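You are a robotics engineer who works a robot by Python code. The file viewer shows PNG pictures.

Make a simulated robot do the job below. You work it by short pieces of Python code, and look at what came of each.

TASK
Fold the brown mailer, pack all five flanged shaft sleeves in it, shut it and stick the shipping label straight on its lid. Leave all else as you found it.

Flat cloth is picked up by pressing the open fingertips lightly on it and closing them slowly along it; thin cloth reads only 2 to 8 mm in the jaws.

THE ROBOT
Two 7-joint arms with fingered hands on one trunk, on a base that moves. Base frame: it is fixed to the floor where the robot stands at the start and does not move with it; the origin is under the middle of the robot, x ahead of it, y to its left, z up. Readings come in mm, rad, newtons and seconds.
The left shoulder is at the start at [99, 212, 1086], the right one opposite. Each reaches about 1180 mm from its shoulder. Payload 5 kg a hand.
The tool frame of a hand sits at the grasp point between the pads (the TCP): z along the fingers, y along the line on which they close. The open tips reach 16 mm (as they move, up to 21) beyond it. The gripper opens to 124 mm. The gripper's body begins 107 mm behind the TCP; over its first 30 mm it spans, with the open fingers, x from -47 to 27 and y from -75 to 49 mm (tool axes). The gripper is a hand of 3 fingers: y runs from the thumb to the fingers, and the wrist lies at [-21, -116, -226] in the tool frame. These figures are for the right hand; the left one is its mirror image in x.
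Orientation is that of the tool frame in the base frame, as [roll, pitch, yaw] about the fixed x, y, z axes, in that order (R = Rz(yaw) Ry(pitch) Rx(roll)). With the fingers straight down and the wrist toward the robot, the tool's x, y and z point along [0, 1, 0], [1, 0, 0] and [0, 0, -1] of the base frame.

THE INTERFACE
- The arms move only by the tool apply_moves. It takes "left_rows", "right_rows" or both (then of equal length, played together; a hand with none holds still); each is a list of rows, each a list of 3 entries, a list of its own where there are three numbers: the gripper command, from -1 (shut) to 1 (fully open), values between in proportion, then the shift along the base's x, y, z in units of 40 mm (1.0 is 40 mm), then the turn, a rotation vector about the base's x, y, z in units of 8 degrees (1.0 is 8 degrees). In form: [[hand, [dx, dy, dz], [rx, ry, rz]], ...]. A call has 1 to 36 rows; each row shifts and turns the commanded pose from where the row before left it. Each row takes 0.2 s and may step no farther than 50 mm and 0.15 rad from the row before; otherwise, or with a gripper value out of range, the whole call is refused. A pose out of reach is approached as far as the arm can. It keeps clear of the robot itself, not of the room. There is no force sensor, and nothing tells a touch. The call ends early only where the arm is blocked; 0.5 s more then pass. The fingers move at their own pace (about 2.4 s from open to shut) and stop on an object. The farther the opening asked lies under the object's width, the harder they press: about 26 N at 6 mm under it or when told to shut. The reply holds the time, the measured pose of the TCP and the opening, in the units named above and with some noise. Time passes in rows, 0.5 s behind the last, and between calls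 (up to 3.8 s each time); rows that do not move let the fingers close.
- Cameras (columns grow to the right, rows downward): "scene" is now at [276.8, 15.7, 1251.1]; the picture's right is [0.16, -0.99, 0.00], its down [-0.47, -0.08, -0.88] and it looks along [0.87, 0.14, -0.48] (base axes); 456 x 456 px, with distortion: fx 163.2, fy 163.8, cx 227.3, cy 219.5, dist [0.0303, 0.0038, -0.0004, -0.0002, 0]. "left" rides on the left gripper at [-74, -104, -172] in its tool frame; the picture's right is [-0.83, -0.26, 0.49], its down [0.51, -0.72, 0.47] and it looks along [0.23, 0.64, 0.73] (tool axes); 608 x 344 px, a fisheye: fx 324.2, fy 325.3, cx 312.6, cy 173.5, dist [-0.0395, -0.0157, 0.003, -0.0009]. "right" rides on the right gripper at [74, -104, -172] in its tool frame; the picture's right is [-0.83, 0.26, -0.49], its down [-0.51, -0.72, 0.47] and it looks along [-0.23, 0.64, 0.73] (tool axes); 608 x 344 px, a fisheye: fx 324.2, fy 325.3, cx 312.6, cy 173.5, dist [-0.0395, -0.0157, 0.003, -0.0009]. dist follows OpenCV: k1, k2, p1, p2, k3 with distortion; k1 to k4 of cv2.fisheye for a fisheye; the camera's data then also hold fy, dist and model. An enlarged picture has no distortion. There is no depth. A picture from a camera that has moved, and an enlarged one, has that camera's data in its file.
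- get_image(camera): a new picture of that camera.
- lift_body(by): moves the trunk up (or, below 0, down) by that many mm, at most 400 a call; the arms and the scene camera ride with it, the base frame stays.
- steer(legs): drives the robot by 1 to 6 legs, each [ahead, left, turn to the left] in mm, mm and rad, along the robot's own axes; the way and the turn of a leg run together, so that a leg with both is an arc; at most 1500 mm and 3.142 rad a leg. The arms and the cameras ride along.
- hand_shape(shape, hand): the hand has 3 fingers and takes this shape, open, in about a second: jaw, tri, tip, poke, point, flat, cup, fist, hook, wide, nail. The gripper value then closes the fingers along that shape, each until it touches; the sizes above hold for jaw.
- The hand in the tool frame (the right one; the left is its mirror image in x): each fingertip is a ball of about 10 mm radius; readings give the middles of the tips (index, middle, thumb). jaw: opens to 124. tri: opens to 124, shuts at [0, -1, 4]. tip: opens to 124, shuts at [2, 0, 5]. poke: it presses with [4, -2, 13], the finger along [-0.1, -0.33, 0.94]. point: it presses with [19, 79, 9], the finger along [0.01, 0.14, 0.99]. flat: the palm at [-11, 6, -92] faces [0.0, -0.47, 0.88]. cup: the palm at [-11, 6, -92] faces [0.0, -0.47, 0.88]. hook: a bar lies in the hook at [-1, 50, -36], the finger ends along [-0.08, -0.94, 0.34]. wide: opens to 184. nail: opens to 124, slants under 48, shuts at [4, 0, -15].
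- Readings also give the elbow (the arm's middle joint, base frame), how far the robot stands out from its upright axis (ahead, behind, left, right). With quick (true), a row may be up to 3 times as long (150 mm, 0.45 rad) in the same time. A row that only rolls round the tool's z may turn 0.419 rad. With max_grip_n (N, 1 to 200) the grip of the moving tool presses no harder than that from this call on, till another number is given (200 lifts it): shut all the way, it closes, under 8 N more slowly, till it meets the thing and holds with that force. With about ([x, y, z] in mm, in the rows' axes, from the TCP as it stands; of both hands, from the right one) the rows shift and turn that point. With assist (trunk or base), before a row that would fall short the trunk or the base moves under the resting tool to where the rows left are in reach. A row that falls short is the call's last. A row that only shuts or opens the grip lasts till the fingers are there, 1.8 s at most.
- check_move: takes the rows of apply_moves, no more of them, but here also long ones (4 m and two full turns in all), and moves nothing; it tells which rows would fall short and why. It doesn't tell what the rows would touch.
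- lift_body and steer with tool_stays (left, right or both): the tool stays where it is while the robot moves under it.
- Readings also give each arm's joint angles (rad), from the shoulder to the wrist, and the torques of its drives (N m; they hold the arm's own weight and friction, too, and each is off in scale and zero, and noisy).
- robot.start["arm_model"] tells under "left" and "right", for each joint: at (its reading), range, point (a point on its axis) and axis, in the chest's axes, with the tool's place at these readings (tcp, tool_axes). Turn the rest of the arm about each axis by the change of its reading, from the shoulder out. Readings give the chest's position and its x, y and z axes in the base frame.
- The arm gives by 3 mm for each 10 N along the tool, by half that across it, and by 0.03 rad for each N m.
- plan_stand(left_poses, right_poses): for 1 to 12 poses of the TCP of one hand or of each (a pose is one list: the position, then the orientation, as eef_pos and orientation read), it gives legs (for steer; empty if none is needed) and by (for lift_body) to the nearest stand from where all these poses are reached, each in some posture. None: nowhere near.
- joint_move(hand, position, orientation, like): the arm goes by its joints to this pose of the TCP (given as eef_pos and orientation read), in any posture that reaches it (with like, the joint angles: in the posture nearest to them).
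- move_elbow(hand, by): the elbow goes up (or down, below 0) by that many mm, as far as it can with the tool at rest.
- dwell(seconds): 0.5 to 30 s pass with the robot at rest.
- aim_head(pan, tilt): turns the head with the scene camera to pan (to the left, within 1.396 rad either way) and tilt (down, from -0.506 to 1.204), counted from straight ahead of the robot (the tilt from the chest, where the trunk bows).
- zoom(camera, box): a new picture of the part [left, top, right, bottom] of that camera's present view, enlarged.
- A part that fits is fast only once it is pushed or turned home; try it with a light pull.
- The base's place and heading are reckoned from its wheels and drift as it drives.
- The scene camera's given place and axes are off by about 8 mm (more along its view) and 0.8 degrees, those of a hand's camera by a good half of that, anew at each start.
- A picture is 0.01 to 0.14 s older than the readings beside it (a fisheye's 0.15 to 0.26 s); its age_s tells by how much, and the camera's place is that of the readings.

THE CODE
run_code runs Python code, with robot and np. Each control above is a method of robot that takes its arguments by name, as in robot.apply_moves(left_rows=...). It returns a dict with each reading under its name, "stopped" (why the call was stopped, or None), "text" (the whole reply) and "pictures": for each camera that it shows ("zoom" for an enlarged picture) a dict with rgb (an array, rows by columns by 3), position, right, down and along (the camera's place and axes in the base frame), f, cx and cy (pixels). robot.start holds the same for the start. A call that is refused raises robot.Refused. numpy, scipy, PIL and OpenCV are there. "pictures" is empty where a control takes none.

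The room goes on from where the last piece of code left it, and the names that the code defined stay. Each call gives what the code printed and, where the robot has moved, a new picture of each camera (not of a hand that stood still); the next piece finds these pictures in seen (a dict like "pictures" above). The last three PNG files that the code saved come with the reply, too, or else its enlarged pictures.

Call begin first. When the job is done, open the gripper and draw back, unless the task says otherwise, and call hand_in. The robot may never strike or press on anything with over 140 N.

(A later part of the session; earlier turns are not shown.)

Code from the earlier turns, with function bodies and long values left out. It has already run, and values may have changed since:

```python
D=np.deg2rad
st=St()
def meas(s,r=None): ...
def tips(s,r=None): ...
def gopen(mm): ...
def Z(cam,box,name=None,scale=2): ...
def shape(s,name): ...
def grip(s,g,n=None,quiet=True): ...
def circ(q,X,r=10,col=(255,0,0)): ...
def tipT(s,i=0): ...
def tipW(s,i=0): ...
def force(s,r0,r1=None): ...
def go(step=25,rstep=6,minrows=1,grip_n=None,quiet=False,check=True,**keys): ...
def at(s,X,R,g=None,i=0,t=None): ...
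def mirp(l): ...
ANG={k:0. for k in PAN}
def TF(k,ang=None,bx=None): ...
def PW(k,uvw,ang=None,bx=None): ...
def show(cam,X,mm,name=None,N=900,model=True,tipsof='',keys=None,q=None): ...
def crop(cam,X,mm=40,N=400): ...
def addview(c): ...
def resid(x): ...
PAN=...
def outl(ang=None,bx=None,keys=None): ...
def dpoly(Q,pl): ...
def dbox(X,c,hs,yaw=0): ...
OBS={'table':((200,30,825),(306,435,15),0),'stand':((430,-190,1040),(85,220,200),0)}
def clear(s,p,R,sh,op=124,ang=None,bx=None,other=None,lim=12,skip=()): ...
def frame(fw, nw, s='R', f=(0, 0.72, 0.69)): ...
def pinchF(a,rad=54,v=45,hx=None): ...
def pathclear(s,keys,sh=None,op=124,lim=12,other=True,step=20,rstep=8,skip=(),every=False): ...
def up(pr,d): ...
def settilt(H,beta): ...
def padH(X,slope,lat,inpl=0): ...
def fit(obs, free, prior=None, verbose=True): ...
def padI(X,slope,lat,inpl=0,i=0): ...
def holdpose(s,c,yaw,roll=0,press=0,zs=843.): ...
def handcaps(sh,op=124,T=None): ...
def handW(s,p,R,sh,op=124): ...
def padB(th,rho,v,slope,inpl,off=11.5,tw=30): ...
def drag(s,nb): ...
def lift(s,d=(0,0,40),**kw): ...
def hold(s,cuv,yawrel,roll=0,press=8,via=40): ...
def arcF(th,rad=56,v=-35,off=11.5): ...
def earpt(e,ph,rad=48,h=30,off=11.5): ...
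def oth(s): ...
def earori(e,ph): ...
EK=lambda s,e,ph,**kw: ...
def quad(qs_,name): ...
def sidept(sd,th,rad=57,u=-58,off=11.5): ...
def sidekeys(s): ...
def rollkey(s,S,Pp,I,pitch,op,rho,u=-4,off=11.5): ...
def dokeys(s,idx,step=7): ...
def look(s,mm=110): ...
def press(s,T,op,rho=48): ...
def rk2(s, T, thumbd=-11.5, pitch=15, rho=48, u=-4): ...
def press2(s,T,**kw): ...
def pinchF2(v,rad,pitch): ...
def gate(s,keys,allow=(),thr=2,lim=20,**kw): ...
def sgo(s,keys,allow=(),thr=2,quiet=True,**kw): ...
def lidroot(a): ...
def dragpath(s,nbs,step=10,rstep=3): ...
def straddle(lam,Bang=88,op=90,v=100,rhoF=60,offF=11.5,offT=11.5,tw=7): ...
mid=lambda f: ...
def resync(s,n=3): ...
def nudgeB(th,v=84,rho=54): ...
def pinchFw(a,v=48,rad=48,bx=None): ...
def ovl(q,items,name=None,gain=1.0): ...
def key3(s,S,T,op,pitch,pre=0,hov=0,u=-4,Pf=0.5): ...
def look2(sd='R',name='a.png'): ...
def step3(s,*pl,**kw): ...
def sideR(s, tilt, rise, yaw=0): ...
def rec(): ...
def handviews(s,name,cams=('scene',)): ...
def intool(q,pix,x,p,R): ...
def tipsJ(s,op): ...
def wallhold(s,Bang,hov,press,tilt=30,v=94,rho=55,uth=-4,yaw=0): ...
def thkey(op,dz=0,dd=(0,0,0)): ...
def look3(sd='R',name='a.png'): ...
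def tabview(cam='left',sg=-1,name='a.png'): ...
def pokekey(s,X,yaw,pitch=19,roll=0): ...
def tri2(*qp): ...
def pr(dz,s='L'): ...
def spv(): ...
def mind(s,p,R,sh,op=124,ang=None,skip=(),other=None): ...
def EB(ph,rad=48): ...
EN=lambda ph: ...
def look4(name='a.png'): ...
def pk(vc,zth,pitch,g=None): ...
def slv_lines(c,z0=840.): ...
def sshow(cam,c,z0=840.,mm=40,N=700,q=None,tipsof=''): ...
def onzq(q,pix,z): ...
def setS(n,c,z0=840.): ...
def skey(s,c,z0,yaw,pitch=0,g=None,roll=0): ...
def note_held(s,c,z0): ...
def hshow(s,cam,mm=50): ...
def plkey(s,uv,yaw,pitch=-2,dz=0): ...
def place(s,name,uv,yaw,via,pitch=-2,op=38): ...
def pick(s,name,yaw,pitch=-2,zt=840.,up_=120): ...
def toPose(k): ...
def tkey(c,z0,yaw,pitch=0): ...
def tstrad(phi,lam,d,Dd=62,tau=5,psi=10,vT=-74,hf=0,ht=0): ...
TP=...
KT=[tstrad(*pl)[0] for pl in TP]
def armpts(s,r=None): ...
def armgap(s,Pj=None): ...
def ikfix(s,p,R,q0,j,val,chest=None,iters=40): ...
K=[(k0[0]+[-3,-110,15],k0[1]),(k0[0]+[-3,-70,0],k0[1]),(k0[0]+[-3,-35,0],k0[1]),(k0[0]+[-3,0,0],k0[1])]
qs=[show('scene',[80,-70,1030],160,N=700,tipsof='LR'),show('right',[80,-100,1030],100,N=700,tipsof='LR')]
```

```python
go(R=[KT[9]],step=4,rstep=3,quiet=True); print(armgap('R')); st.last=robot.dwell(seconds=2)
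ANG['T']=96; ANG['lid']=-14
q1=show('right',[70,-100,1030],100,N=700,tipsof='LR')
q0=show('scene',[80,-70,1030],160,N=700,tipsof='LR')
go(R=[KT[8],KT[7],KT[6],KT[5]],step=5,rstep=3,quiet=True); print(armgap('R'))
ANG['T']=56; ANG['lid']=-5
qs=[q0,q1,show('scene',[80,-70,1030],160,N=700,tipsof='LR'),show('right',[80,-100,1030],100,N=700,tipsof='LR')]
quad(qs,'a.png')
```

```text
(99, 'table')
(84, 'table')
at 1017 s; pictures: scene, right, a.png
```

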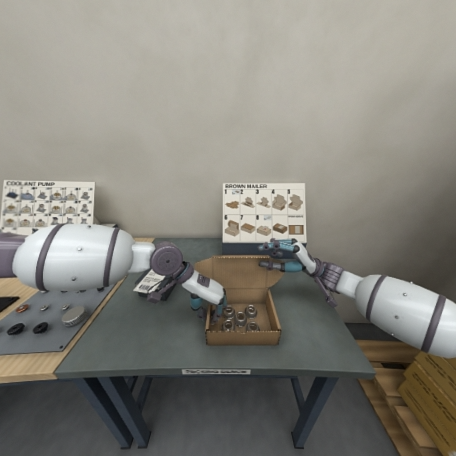

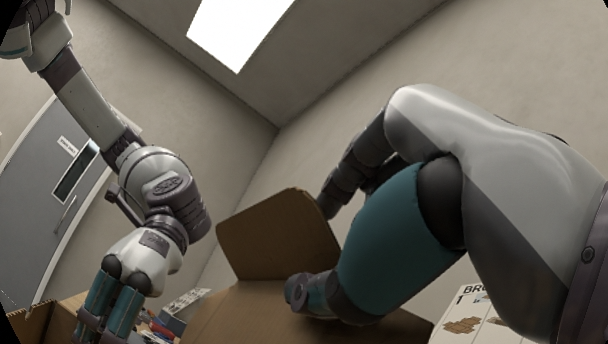

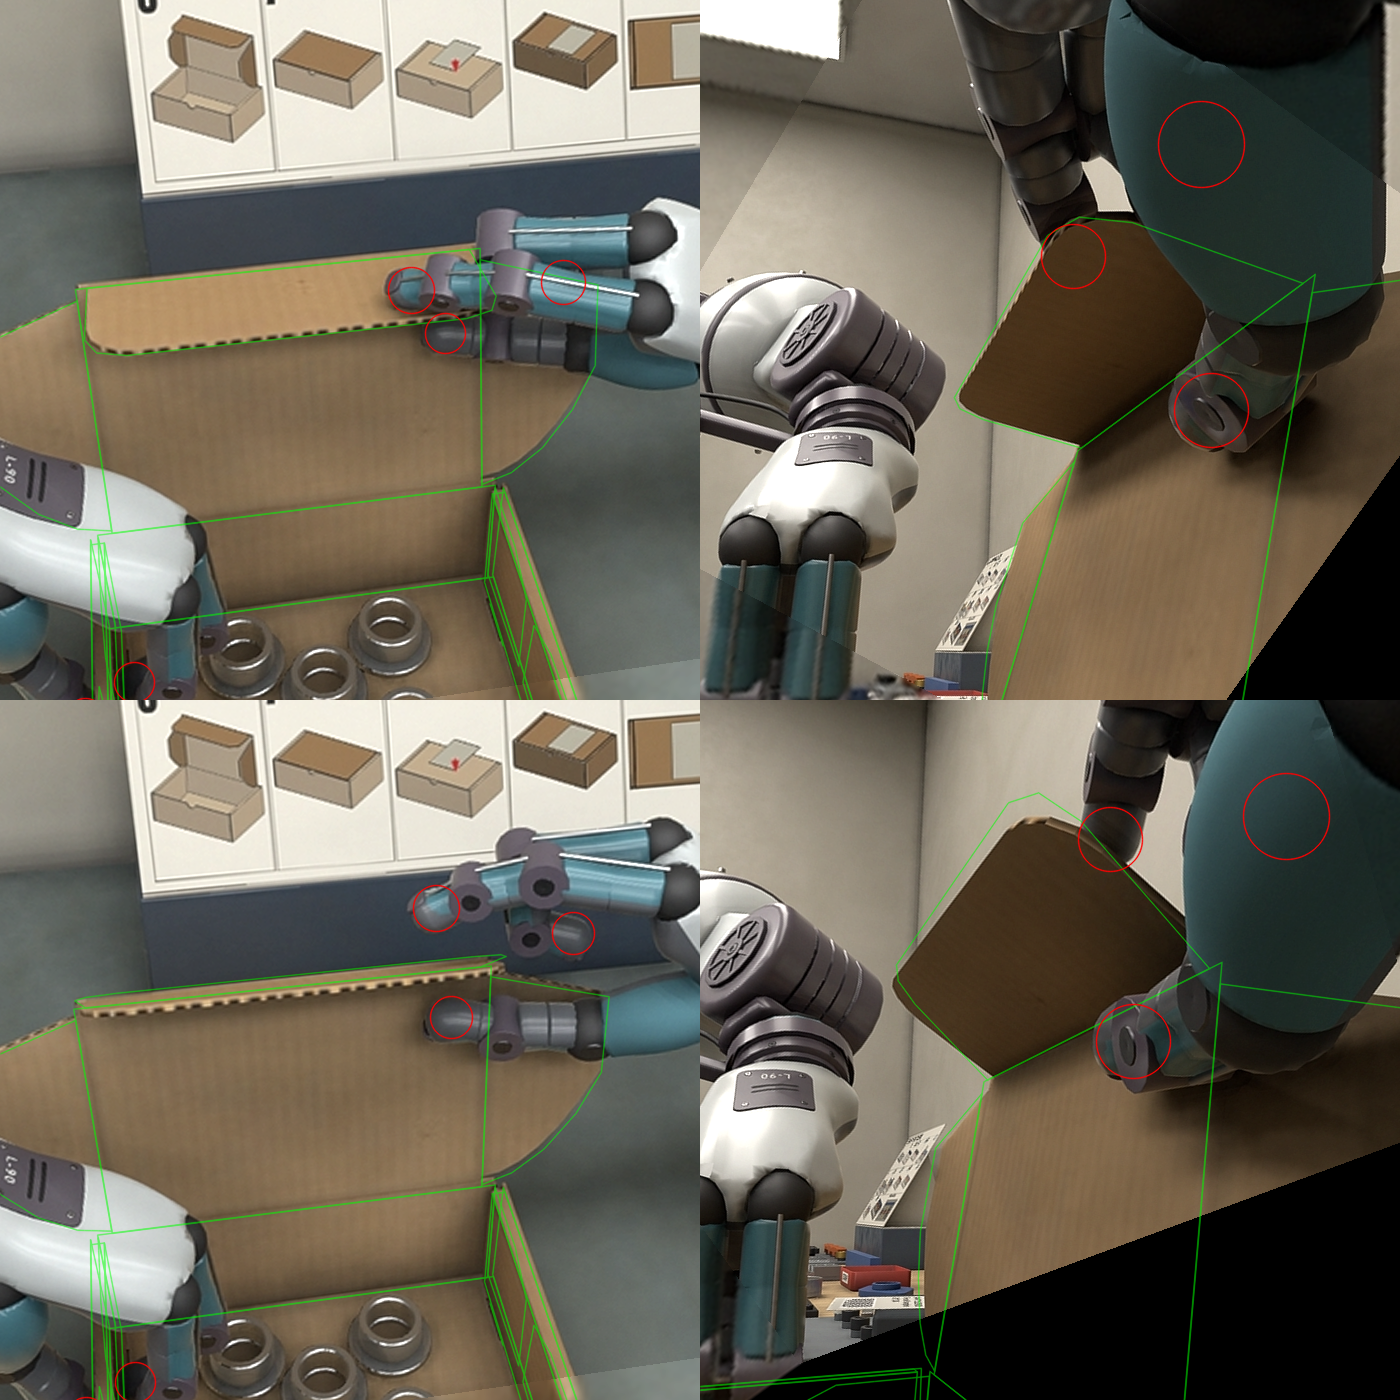

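```python
ANG['T']=62; ANG['lid']=-3
p,R=st.cmd['R']
K=[(p+[-5,0,-2],R),(p+[-7,-50,0],R),(p+[-10,-110,5],R),(np.array([80,-290,1100.]),KT[1][1])]
sgo('R',K,allow=('lid','DR'),step=12,rstep=4,quiet=False); print(armgap('R'))
shape('R','poke'); print(st.last['right_fingertips'],tipT('R'))
qs=[show('scene',[80,-45,1000],190,N=700,tipsof='LR'),show('right',[80,-100,1000],130,N=700,tipsof='LR')]
quad(qs,'a.png')
```

```text
R 30 close: lid/th2:1@0 DR/th2:2@3 T/th2:13@2
R tip p [  80.4 -291.7 1100.1] ypr [96.1 96.3 61.1] err [ 0.4 -1.7  0.1] rerr [ 0.1  0.  -0.5] open 43.6 elb [-399.  -664.3 1157.6]
   q [1.42, 1.35, -1.3, 1.78, 0.65, 0.83, 1.9] tau [24.86, 20.51, 19.48, 4.12, 0.72, 1.28, -0.07]
(151, 'table')
[[4.2, 3.1, 6.0], [-12.9, -4.4, -51.0], [18.7, -1.6, -43.4]] [4.2 3.1 6. ]
at 1024 s; pictures: scene, right, a.png
```

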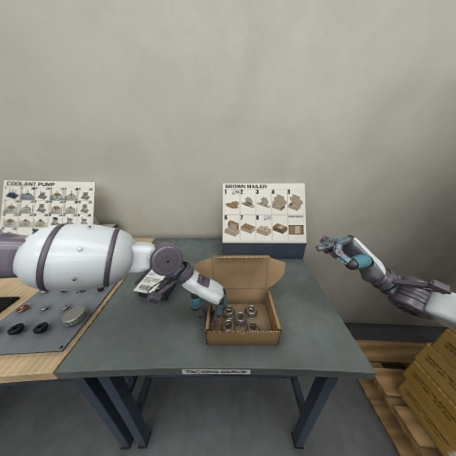

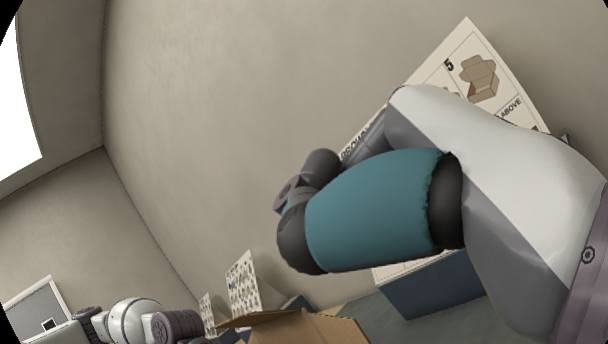

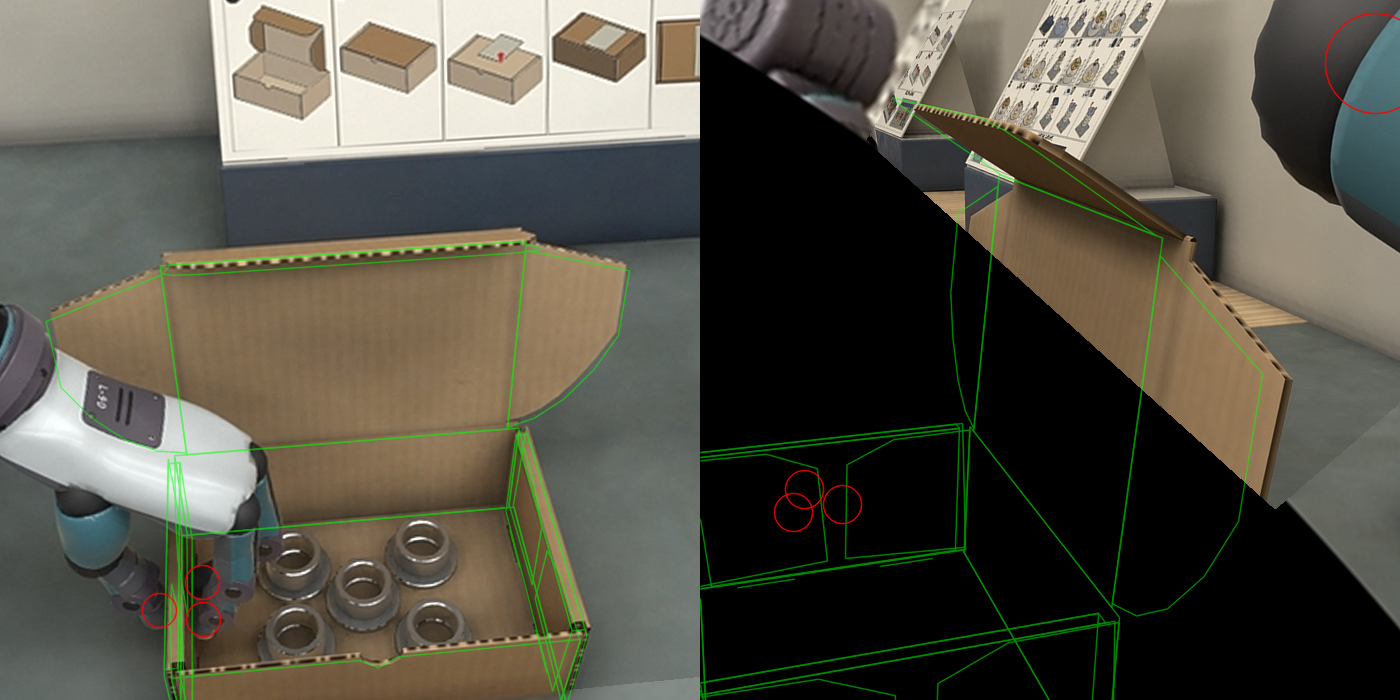

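```python
fit([(qs[1],'lid',(276.2,-97.3),(490,240)),(qs[1],'DR',(247.7,-160.7),(590,378)),(qs[1],'lid',(276.2,97.3),(314,180)),(qs[0],'lid',(276.2,-97.3),(533,232)),(qs[0],'lid',(276.2,97.3),(166,254)),(qs[0],'DR',(247.7,-160.7),(627,264)),(qs[0],'DL',(247.7,160.7),(51,312)),(qs[0],'T',(344,0),(340,254))],['lid','DR','DL','T'])
def Rside(s,tau,psi,roll):
    # tool z points across the box, tilted down by tau, turned toward +u by psi; roll=0: tool y level and toward +u; roll>0 raises y
    sg=1 if s=='R' else -1
    z=np.array([np.sin(D(psi))*np.cos(D(tau)),sg*np.cos(D(psi))*np.cos(D(tau)),-np.sin(D(tau))])
    h=np.array([np.cos(D(psi)),-sg*np.sin(D(psi)),0]); u_=sg*np.cross(h,z); y=h*np.cos(D(roll))+u_*np.sin(D(roll))
    return TF('base')[0]@np.c_[np.cross(y,z),y,z]
def dkey(s,al,lam,a,r,R,off=11.5):
    k='D'+s; sg=1 if s=='L' else -1; an=dict(ANG,lid=lam); an[k]=al
    X=PW(k,(142+a,sg*(97.3+r),-off),an); t=np.array([-3.5 if s=='L' else 3.5,2.5,5.]); return (X-R@t,R),an
def nontip(s,k,an,other=None):
    X,Rn,Nn=handW(s,k[0],k[1],'poke'); tip=k[0]+k[1]@np.array([-3.5 if s=='L' else 3.5,2.5,5.]); m=np.linalg.norm(X-tip,axis=1)>22; out=[]
    for kk in PAN:
        Rk,t=TF(kk,an); d=(dpoly((X-t)@Rk,PAN[kk][3])-Rn-1.5)[m]; out.append((d.min(),kk,np.array(Nn)[m][d.argmin()]))
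    for kk in ('table','disp','label','stand'):
        d=(dbox(X,*OBS[kk])-Rn); out.append((d.min(),kk,Nn[d.argmin()]))
    return min(out)
for tau in (20,35,50):
  for psi in (-20,0,20):
    for roll in (-30,0,30):
        R=Rside('R',tau,psi,roll); o=[nontip('R',*dkey('R',al,lam,78,50,R)) for al,lam in ((-6,-6),(20,8),(50,8),(92,-3))]+[nontip('R',*dkey('R',92,55,95,36,R))]
        print(tau,psi,roll,' '.join('%.0f:%s/%s'%x for x in o))
```

```text
{'lid': -6.9, 'DR': -7.1, 'DL': 0.4, 'T': 65.9} res [1.  1.1 2.3 6.1 3.4 1.7 1.9 7.1]
20 -20 -30 -1:DR/th1 7:DR/th1 16:DR/th1 17:DR/ix1 17:DR/ix1
20 -20 0 8:DR/th1 11:DR/th1 20:DR/th1 14:DR/ix1 14:DR/ix1
20 -20 30 12:DR/ix1 17:DR/th1 22:DR/ix1 13:DR/ix1 13:DR/ix1
20 0 -30 1:DR/th1 1:DR/th1 9:DR/th1 21:DR/th1 19:DR/th1
20 0 0 9:DR/th2 6:DR/th1 13:DR/th1 20:DR/ix1 20:DR/ix1
20 0 30 7:DR/ix1 12:DR/th1 19:DR/th1 18:DR/ix1 18:DR/ix1
20 20 -30 4:DR/th2 -2:DR/th1 3:DR/th1 16:DR/th1 15:DR/th1
20 20 0 5:DR/ix1 4:DR/th1 7:DR/th1 22:DR/th1 19:T/th1
20 20 30 2:DR/ix1 11:DR/th1 14:DR/th1 21:DR/ix1 21:DR/ix1
35 -20 -30 -2:DR/th1 2:DR/th1 9:DR/th1 16:DR/ix1 14:DR/th1
35 -20 0 3:DR/th2 4:DR/th1 13:DR/th1 12:DR/ix1 12:DR/ix1
35 -20 30 9:DR/th2 13:DR/th1 18:DR/ix1 9:DR/ix1 9:DR/ix1
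35 0 -30 0:DR/th2 -1:DR/th1 4:DR/th1 13:DR/th1 10:DR/th1
35 0 0 4:DR/th2 0:DR/th1 6:DR/th1 18:DR/ix1 17:DR/ix1
35 0 30 6:DR/ix1 9:DR/th1 16:DR/th1 14:DR/ix1 13:DR/ix1
35 20 -30 1:DR/th1 -2:DR/th1 0:DR/th1 8:DR/th1 6:DR/th1
35 20 0 4:DR/ix1 0:DR/th2 1:DR/th1 16:DR/th1 11:T/th1
35 20 30 1:DR/ix1 6:DR/th2 10:DR/th1 17:DR/ix1 16:DR/ix1
50 -20 -30 -1:DR/th1 -1:DR/th1 2:DR/th1 9:DR/th1 5:DR/th1
50 -20 0 1:DR/th2 -1:DR/th1 6:DR/th1 8:DR/ix1 8:DR/ix1
50 -20 30 3:DR/th2 9:DR/th1 13:DR/ix1 3:DR/mi0 3:DR/ix1
50 0 -30 -1:DR/th1 -3:DR/th1 -1:DR/th1 5:DR/th1 1:DR/th1
50 0 0 3:DR/th2 -2:DR/th1 1:DR/th1 13:DR/ix1 13:T/th1
50 0 30 5:DR/th2 4:DR/th2 11:DR/th1 8:DR/ix1 8:DR/ix1
50 20 -30 -3:DR/th1 -5:DR/th1 -3:DR/th1 1:DR/th1 -3:DR/th1
50 20 0 3:DR/ix1 -0:DR/th2 -2:DR/th1 9:DR/th1 3:T/th1
50 20 30 1:DR/ix1 2:DR/th2 5:DR/th2 12:DR/ix1 11:DR/ix1
at 1024 s; pictures: none, as the robot has not moved
```

```python
ANG['T']=61
RD=Rside('R',22,-10,30)
k0,_=dkey('R',ANG['DR'],ANG['lid'],78,50,RD,off=22)
K=[(k0[0]+[15,-90,50],RD),(k0[0]+[8,-45,10],RD),k0]
sgo('R',K,step=20,rstep=5,quiet=False); print(armgap('R'))
qs=[show('scene',[80,-130,1000],110,N=700,tipsof='R'),show('right',[90,-160,990],100,N=700,tipsof='R')]
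quad(qs,'a.png')
```

```text
R 22 close: DR/th1:6@21
R poke p [ 131.6 -195.8  984.1] ypr [67.4 51.4 53.5] err [-0.  -0.3  0.4] rerr [0.2 0.  0. ] open 0.0 elb [-299.3 -621.5 1125. ]
   q [1.58, 1.12, -1.44, 1.61, 0.09, 0.73, 2.09] tau [32.09, 13.61, 19.02, 3.08, 0.96, 0.9, 0.1]
(107, 'table')
at 1027 s; pictures: scene, right, a.png
```

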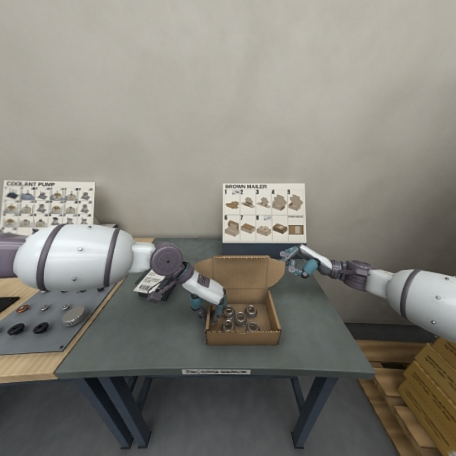

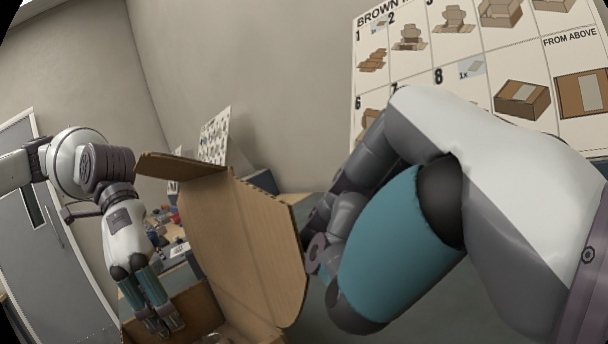

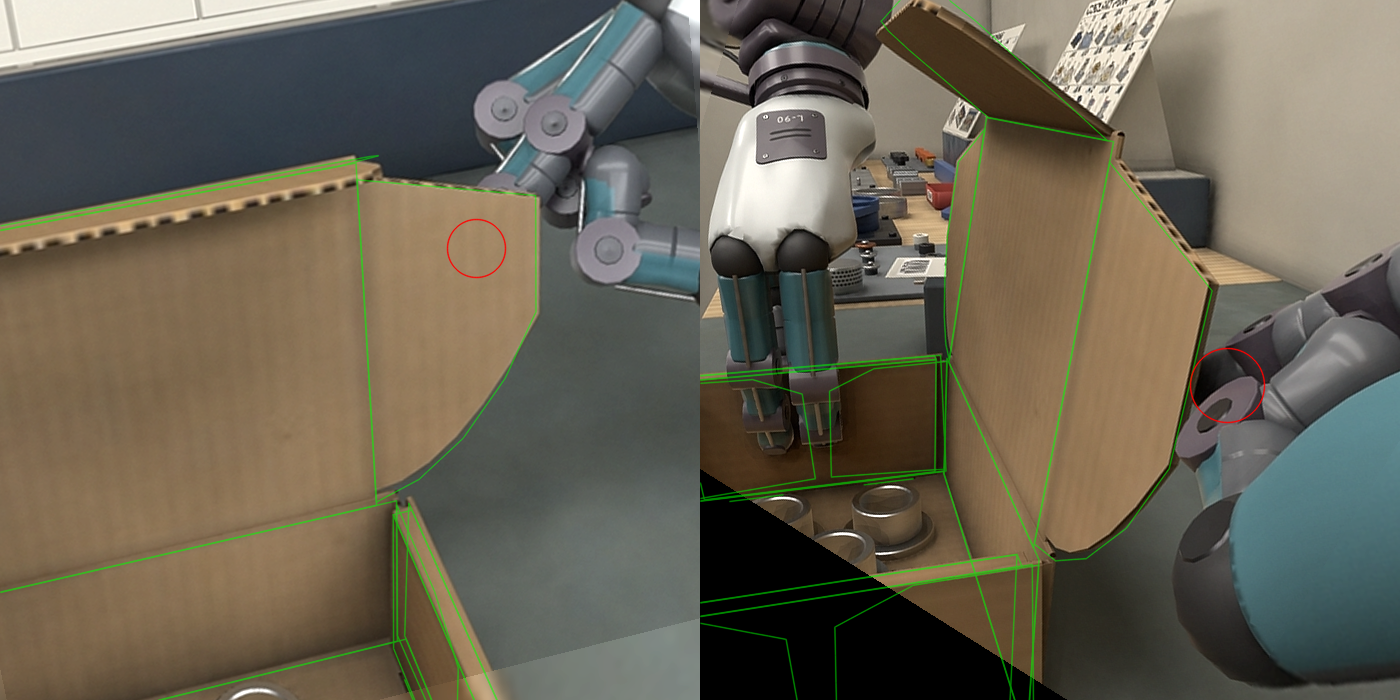

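```python
ANG['T']=65
prof=[(-7,-7),(5,3),(20,9),(35,10),(50,7),(65,3),(80,-1),(92,-3)]
KD=[dkey('R',al,lam,78,50,RD)[0] for al,lam in prof]
rb=st.last
go(R=KD[:4],step=6,quiet=True); print(force('R',rb),tipT('R'))
ANG['DR']=35; ANG['lid']=10
qs=[show('scene',[60,-100,980],140,N=700,tipsof='R'),show('right',[60,-150,980],100,N=700,tipsof='R')]
quad(qs,'a.png')
```

```text
[-2.5 -0.  -1.4] [5.2 0.9 4.2]
at 1030 s; pictures: scene, right, a.png
```

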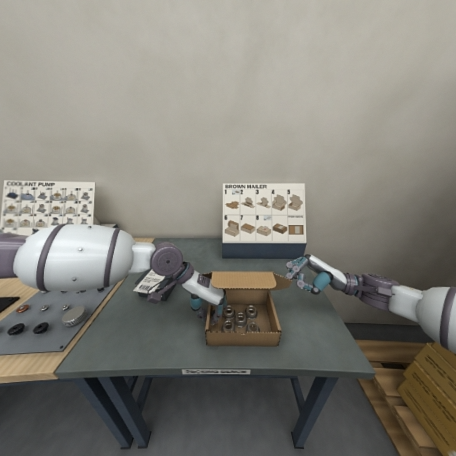

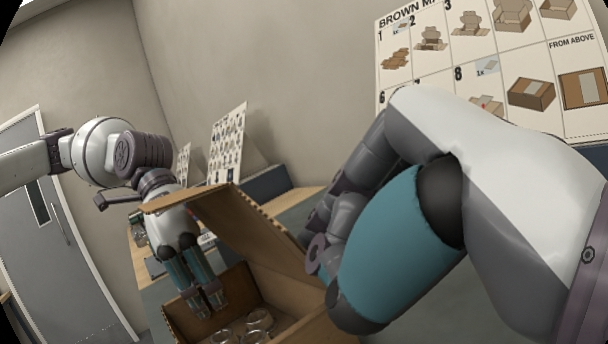

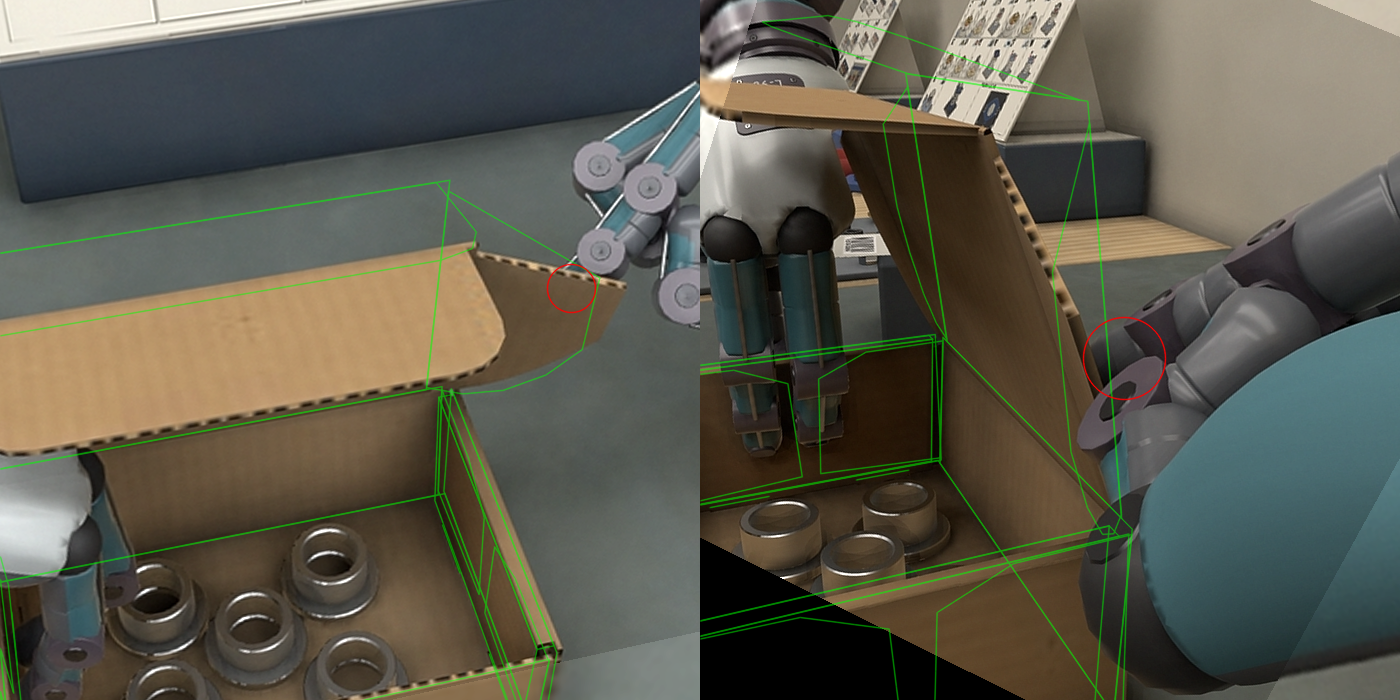

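```python
fit([(qs[1],'lid',(276.2,-97.3),(288,131)),(qs[1],'DR',(247.7,-160.7),(372,320)),(qs[0],'lid',(276.2,-97.3),(476,245)),(qs[0],'DR',(247.7,-160.7),(627,286))],['lid','DR'])
print(clear('L',*meas('L'),'jaw',4,lim=25))
go(R=[KD[2],KD[1],KD[0],k0],step=8,quiet=True)
ANG['lid']=0; ANG['DR']=-3
qs=[show('scene',[60,-45,980],190,N=700,tipsof='R'),show('right',[60,-150,1000],100,N=700,tipsof='R')]
quad(qs,'a.png')
```

```text
{'lid': 23.2, 'DR': 12.8} res [1.1 2.2 1.6 2. ]
SL/th2:-5 eFL/th2:-4 IL/mi2:-1 eBL/mi2:2 DL/palm:6 PL/th1:6 lid/palm:10 T/palm:14
at 1033 s; pictures: scene, right, a.png
```

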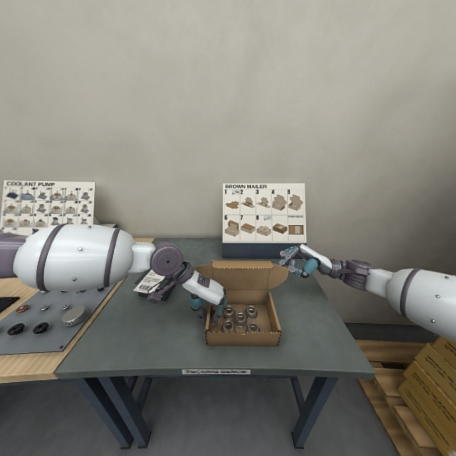

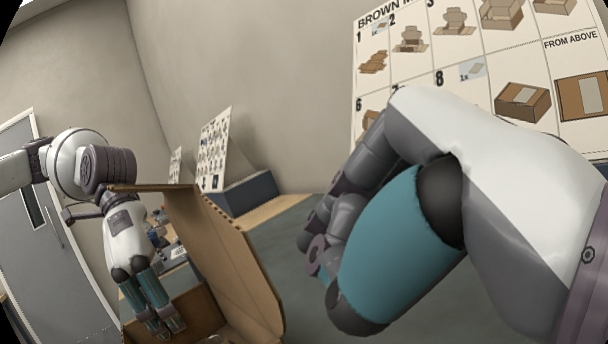

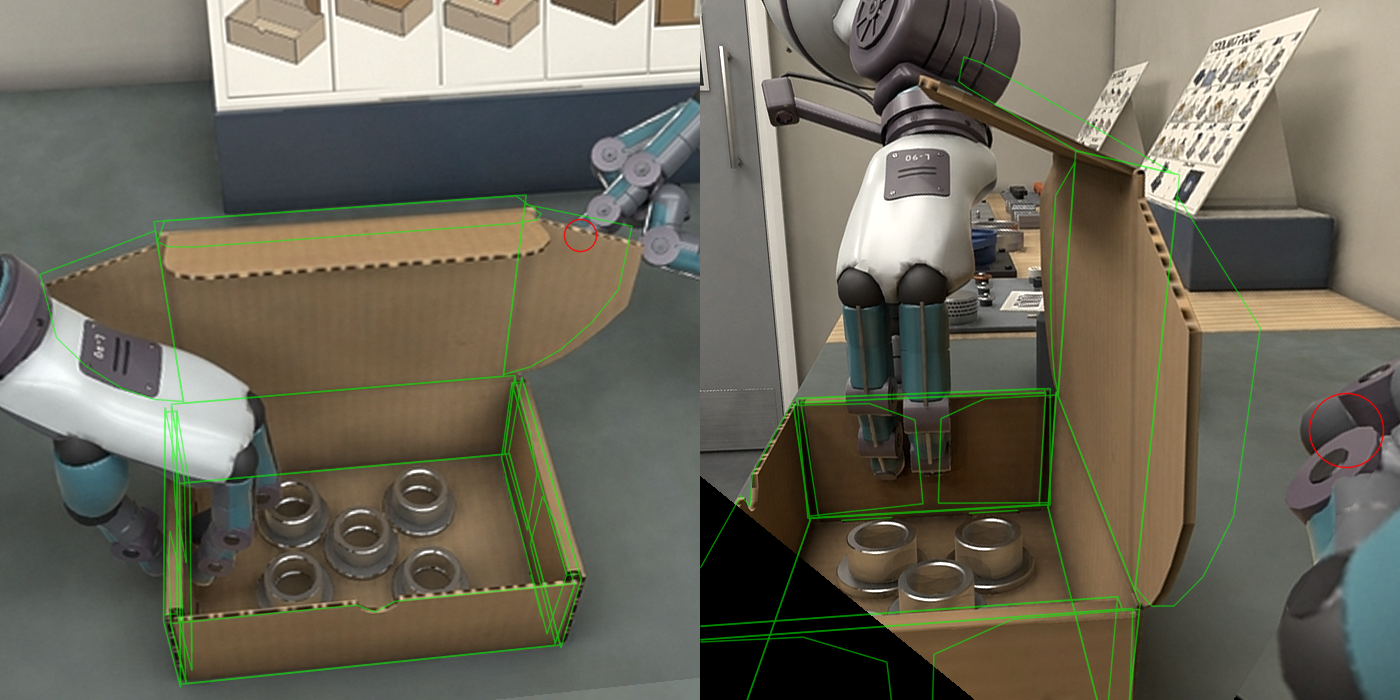

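```python
fit([(qs[1],'lid',(276.2,-97.3),(441,172)),(qs[1],'DR',(247.7,-160.7),(492,328)),(qs[0],'lid',(276.2,-97.3),(536,208)),(qs[0],'DR',(247.7,-160.7),(641,243)),(qs[1],'T',(344,-73.7),(222,82))],['lid','DR','T'])
pL,RL=meas('L'); print(pL, st.cmd['L'][0])
for du in (0,20,30,40,50):
    for lam in (0,6,12):
        print(du,lam,clear('L',pL+[du,0,0],RL,'jaw',4,dict(ANG,lid=lam),lim=14,skip=('SL','eFL','IL','eBL','PL')))
```

```text
{'lid': 4.5, 'DR': 3.3, 'T': 67.0} res [0.7 0.  3.2 0.8 1.7]
[  3.9  54.8 888.7] [  0.   57.2 881.7]
0 0 
0 6 
0 12 
20 0 
20 6 
20 12 DL/palm:8 lid/palm:11
30 0 
30 6 DL/palm:10 lid/palm:11
30 12 DL/palm:-2 lid/palm:1
40 0 lid/palm:10 DL/palm:11
40 6 DL/palm:-0 lid/palm:1
40 12 DL/palm:-12 lid/palm:-9
50 0 lid/palm:0 DL/palm:1 B/mi1:7
50 6 DL/palm:-10 lid/palm:-9 B/mi1:7
50 12 DL/palm:-20 lid/palm:-18 B/mi1:7
at 1033 s; pictures: none, as the robot has not moved
```

```python
pc,Rc=st.cmd['L']
go(L=[(pc+[0,0,6],Rc)],step=3,quiet=True); print(meas('L')[0])
grip('L',gopen(30)); print(tips('L'))
p1=pc+[38,0,6]
sgo('L',[(p1,Rc)],allow=('SL','IL','eFL','eBL','DL','lid','PL'),step=10)
grip('L',-1,25); print(tips('L'),st.last['left_opening'])
rb=st.last; go(L=[(pc+[38,0,0],Rc)],step=3); print(force('L',rb))
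qs=[show('scene',[60,-45,980],190,N=700,tipsof='LR'),show('right',[60,-100,980],130,N=700,tipsof='LR')]
quad(qs,'a.png')
```

```text
[  1.1  53.7 890.3]
[[ -7.4  31.7 886.6]
 [ 17.4  31.4 886.4]
 [  2.   81.1 885.7]]
L 4 close: SL/th2:8@0 DL/palm:9@3 eFL/th2:9@0 lid/palm:9@3 IL/ix2:11@0 eBL/th2:12@1 PL/th1:15@0 S5/ix2:19@0
[[ 33.   47.9 887.6]
 [ 55.8  47.4 886.7]
 [ 41.   71.4 888.4]] 6.6
L jaw p [ 39.6  55.6 890.9] ypr [-90.3   0.2   0.1] err [ 1.6 -1.6  9.2] rerr [-0.2 -0.1 -0.3] open 6.4 elb [-159.   529.4 1248.4]
   q [2.16, 0.78, -1.95, 1.9, 1.97, -0.71, -0.72] tau [35.29, -2.09, 11.92, 0.81, -0.09, 0.75, 0.2]
[  0.9  -1.7 -12.1]
at 1041 s; pictures: scene, left, a.png
```

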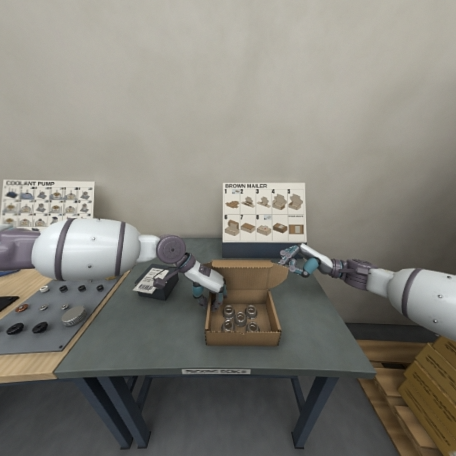

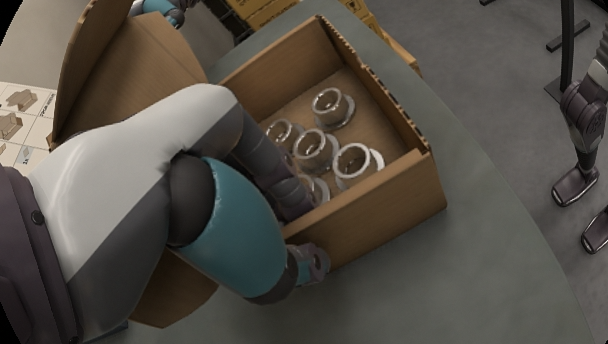

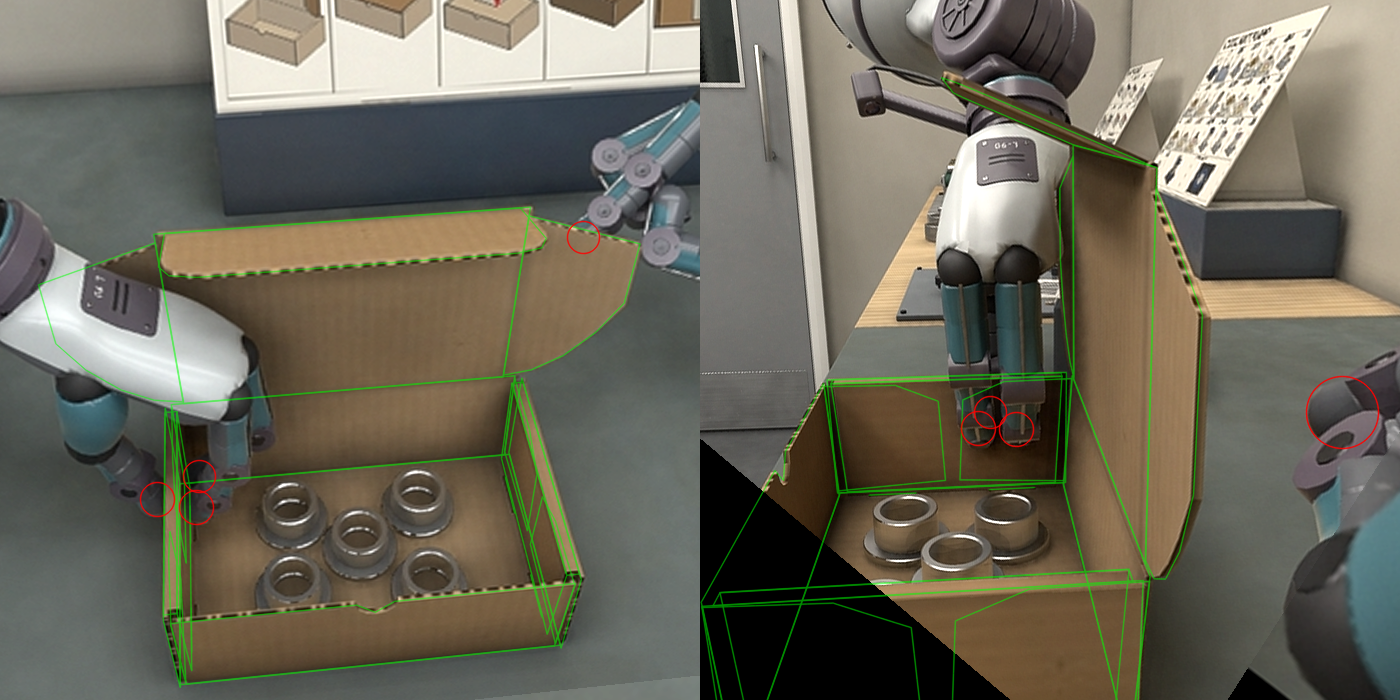

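```python
prof=[(2,4),(12,7),(25,7),(40,7),(55,6),(70,4),(82,3),(92,2)]
KD=[dkey('R',al,lam,78,50,RD)[0] for al,lam in prof]
rb=st.last
go(R=KD[:5],step=6,quiet=True); print(force('R',rb),tipT('R'))
ANG['DR']=55; ANG['lid']=6
qs=[show('scene',[60,-100,980],140,N=700,tipsof='R'),show('right',[60,-150,980],100,N=700,tipsof='R')]
quad(qs,'a.png')
```

```text
[-4.3 -1.1 -1. ] [ 5.1 -0.7  4.6]
at 1044 s; pictures: scene, right, a.png
```

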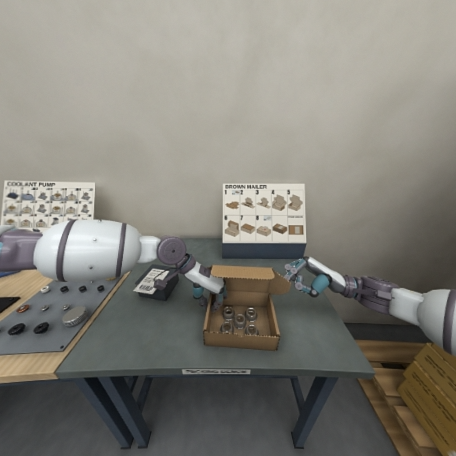

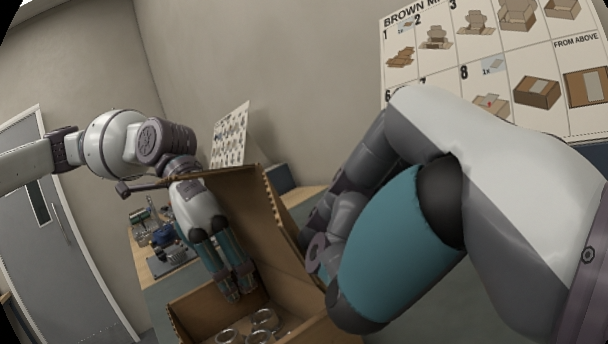

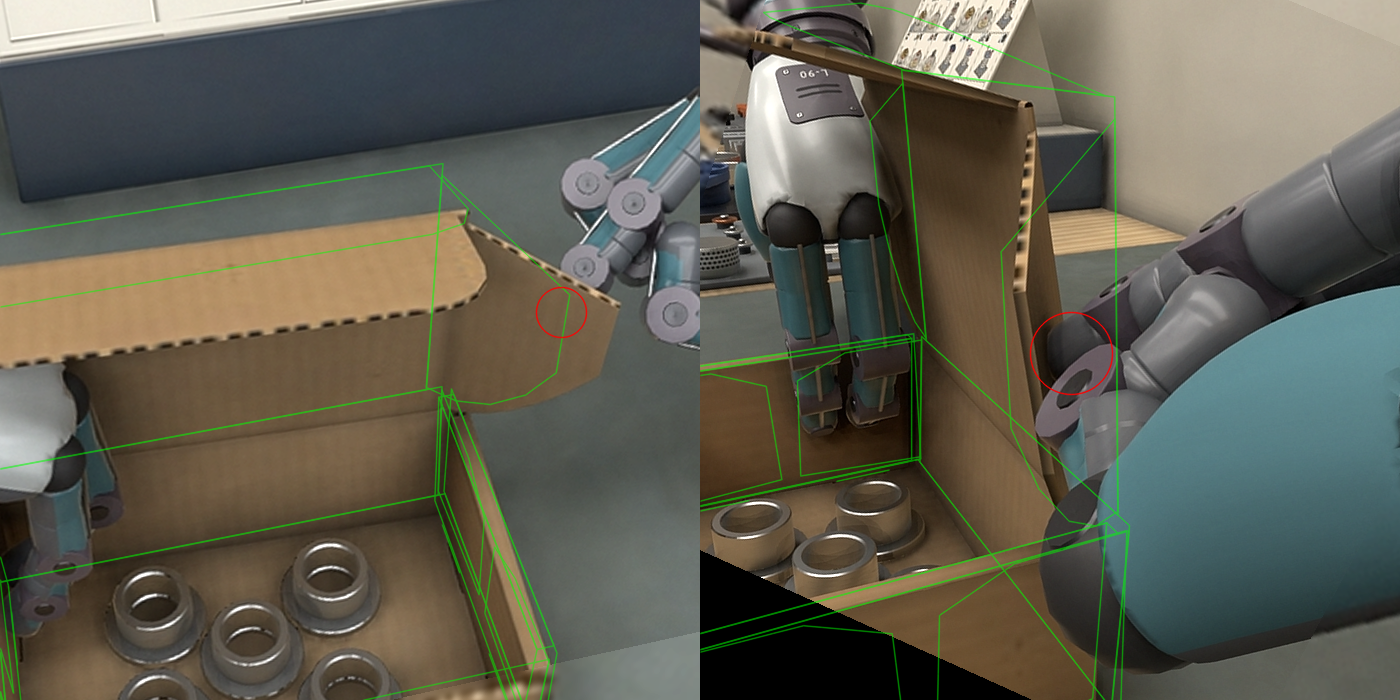

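```python
qa=show('scene',[20,-45,940],190,N=1000,model=False); qb=show('left',[0,-45,900],150,N=1000,model=False)
quad([qa,qb],'a.png')
print(force('L',rb),tips('L'),tips('R')[0])
```

```text
[-0.8 -0.4  1.1] [[ 30.9  47.8 886.7]
 [ 54.7  46.6 886.3]
 [ 40.9  72.2 887.7]] [  48.8 -183.7  992. ]
at 1044 s; pictures: a.png
```

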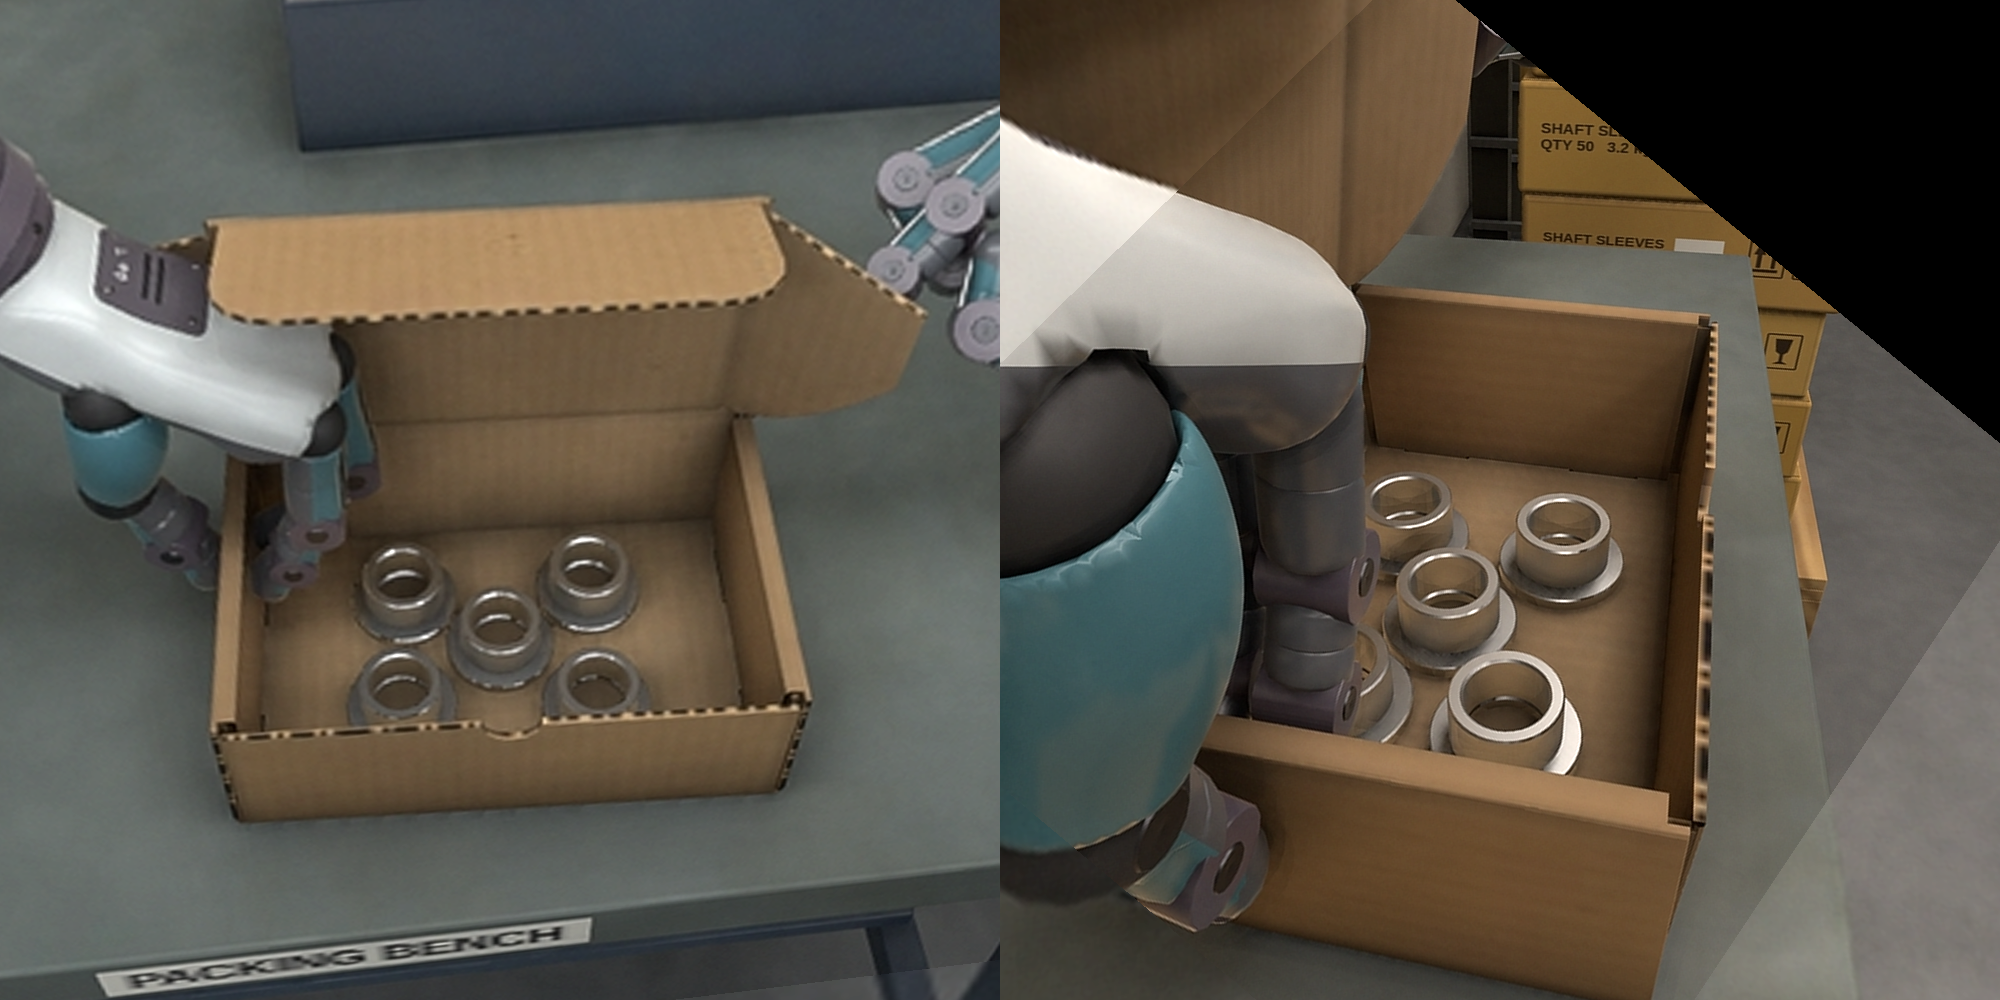

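```python
qr=qs[1]
obs=[(qa,'base',(-69.1,108.1),(238,822)),(qa,'base',(-69.1,-108.1),(779,792)),(qa,'SR',(-70.8,-181.9),(810,703)),(qa,'SL',(-70.8,181.9),(212,736)),
 (qa,'lid',(276.2,-97.3),(768,199)),(qa,'lid',(276.2,97.3),(207,221)),(qa,'DR',(247.7,-160.7),(924,313)),(qa,'T',(344,0),(500,314)),
 (qb,'SR',(-70.8,-181.9),(716,324)),(qb,'SL',(-70.8,181.9),(690,838)),(qr,'lid',(276.2,-97.3),(329,104)),(qr,'DR',(247.7,-160.7),(319,292))]
fit(obs,['x','y','yaw','lid','DR','T'])
Rk,t=TF('DR'); print((tips('R')[0]-t)@Rk)
print(clear('L',*meas('L'),'jaw',6,lim=14))
```

```text
{'x': 10.7, 'y': -43.5, 'yaw': -3.4, 'lid': 12.9, 'DR': 29.2, 'T': 66.7} res [0.2 0.9 1.2 0.9 1.  1.3 0.7 0.5 3.4 1.2 0.9 0.5]
[ 223.  -139.9   -6.6]
DL/palm:-5 lid/palm:-4 SL/th2:-3 IL/mi2:-3 eBL/ix2:-0 PL/th1:7
at 1044 s; pictures: none, as the robot has not moved
```

```python
prof=[(36,13,51),(48,11,52),(60,8,52),(72,6,52)]
KD2=[dkey('R',al,lam,80,r_,RD,off=8)[0] for al,lam,r_ in prof]
go(R=KD2,step=5,quiet=True); print(force('R',rb),tipT('R'))
ANG['DR']=72; ANG['lid']=6
qs=[show('scene',[40,-100,960],140,N=700,tipsof='R'),show('right',[40,-150,970],100,N=700,tipsof='R')]
quad(qs,'a.png')
```

```text
[-2.6  0.3 -0.7] [4.7 0.5 2.9]
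at 1047 s; pictures: scene, right, a.png
```

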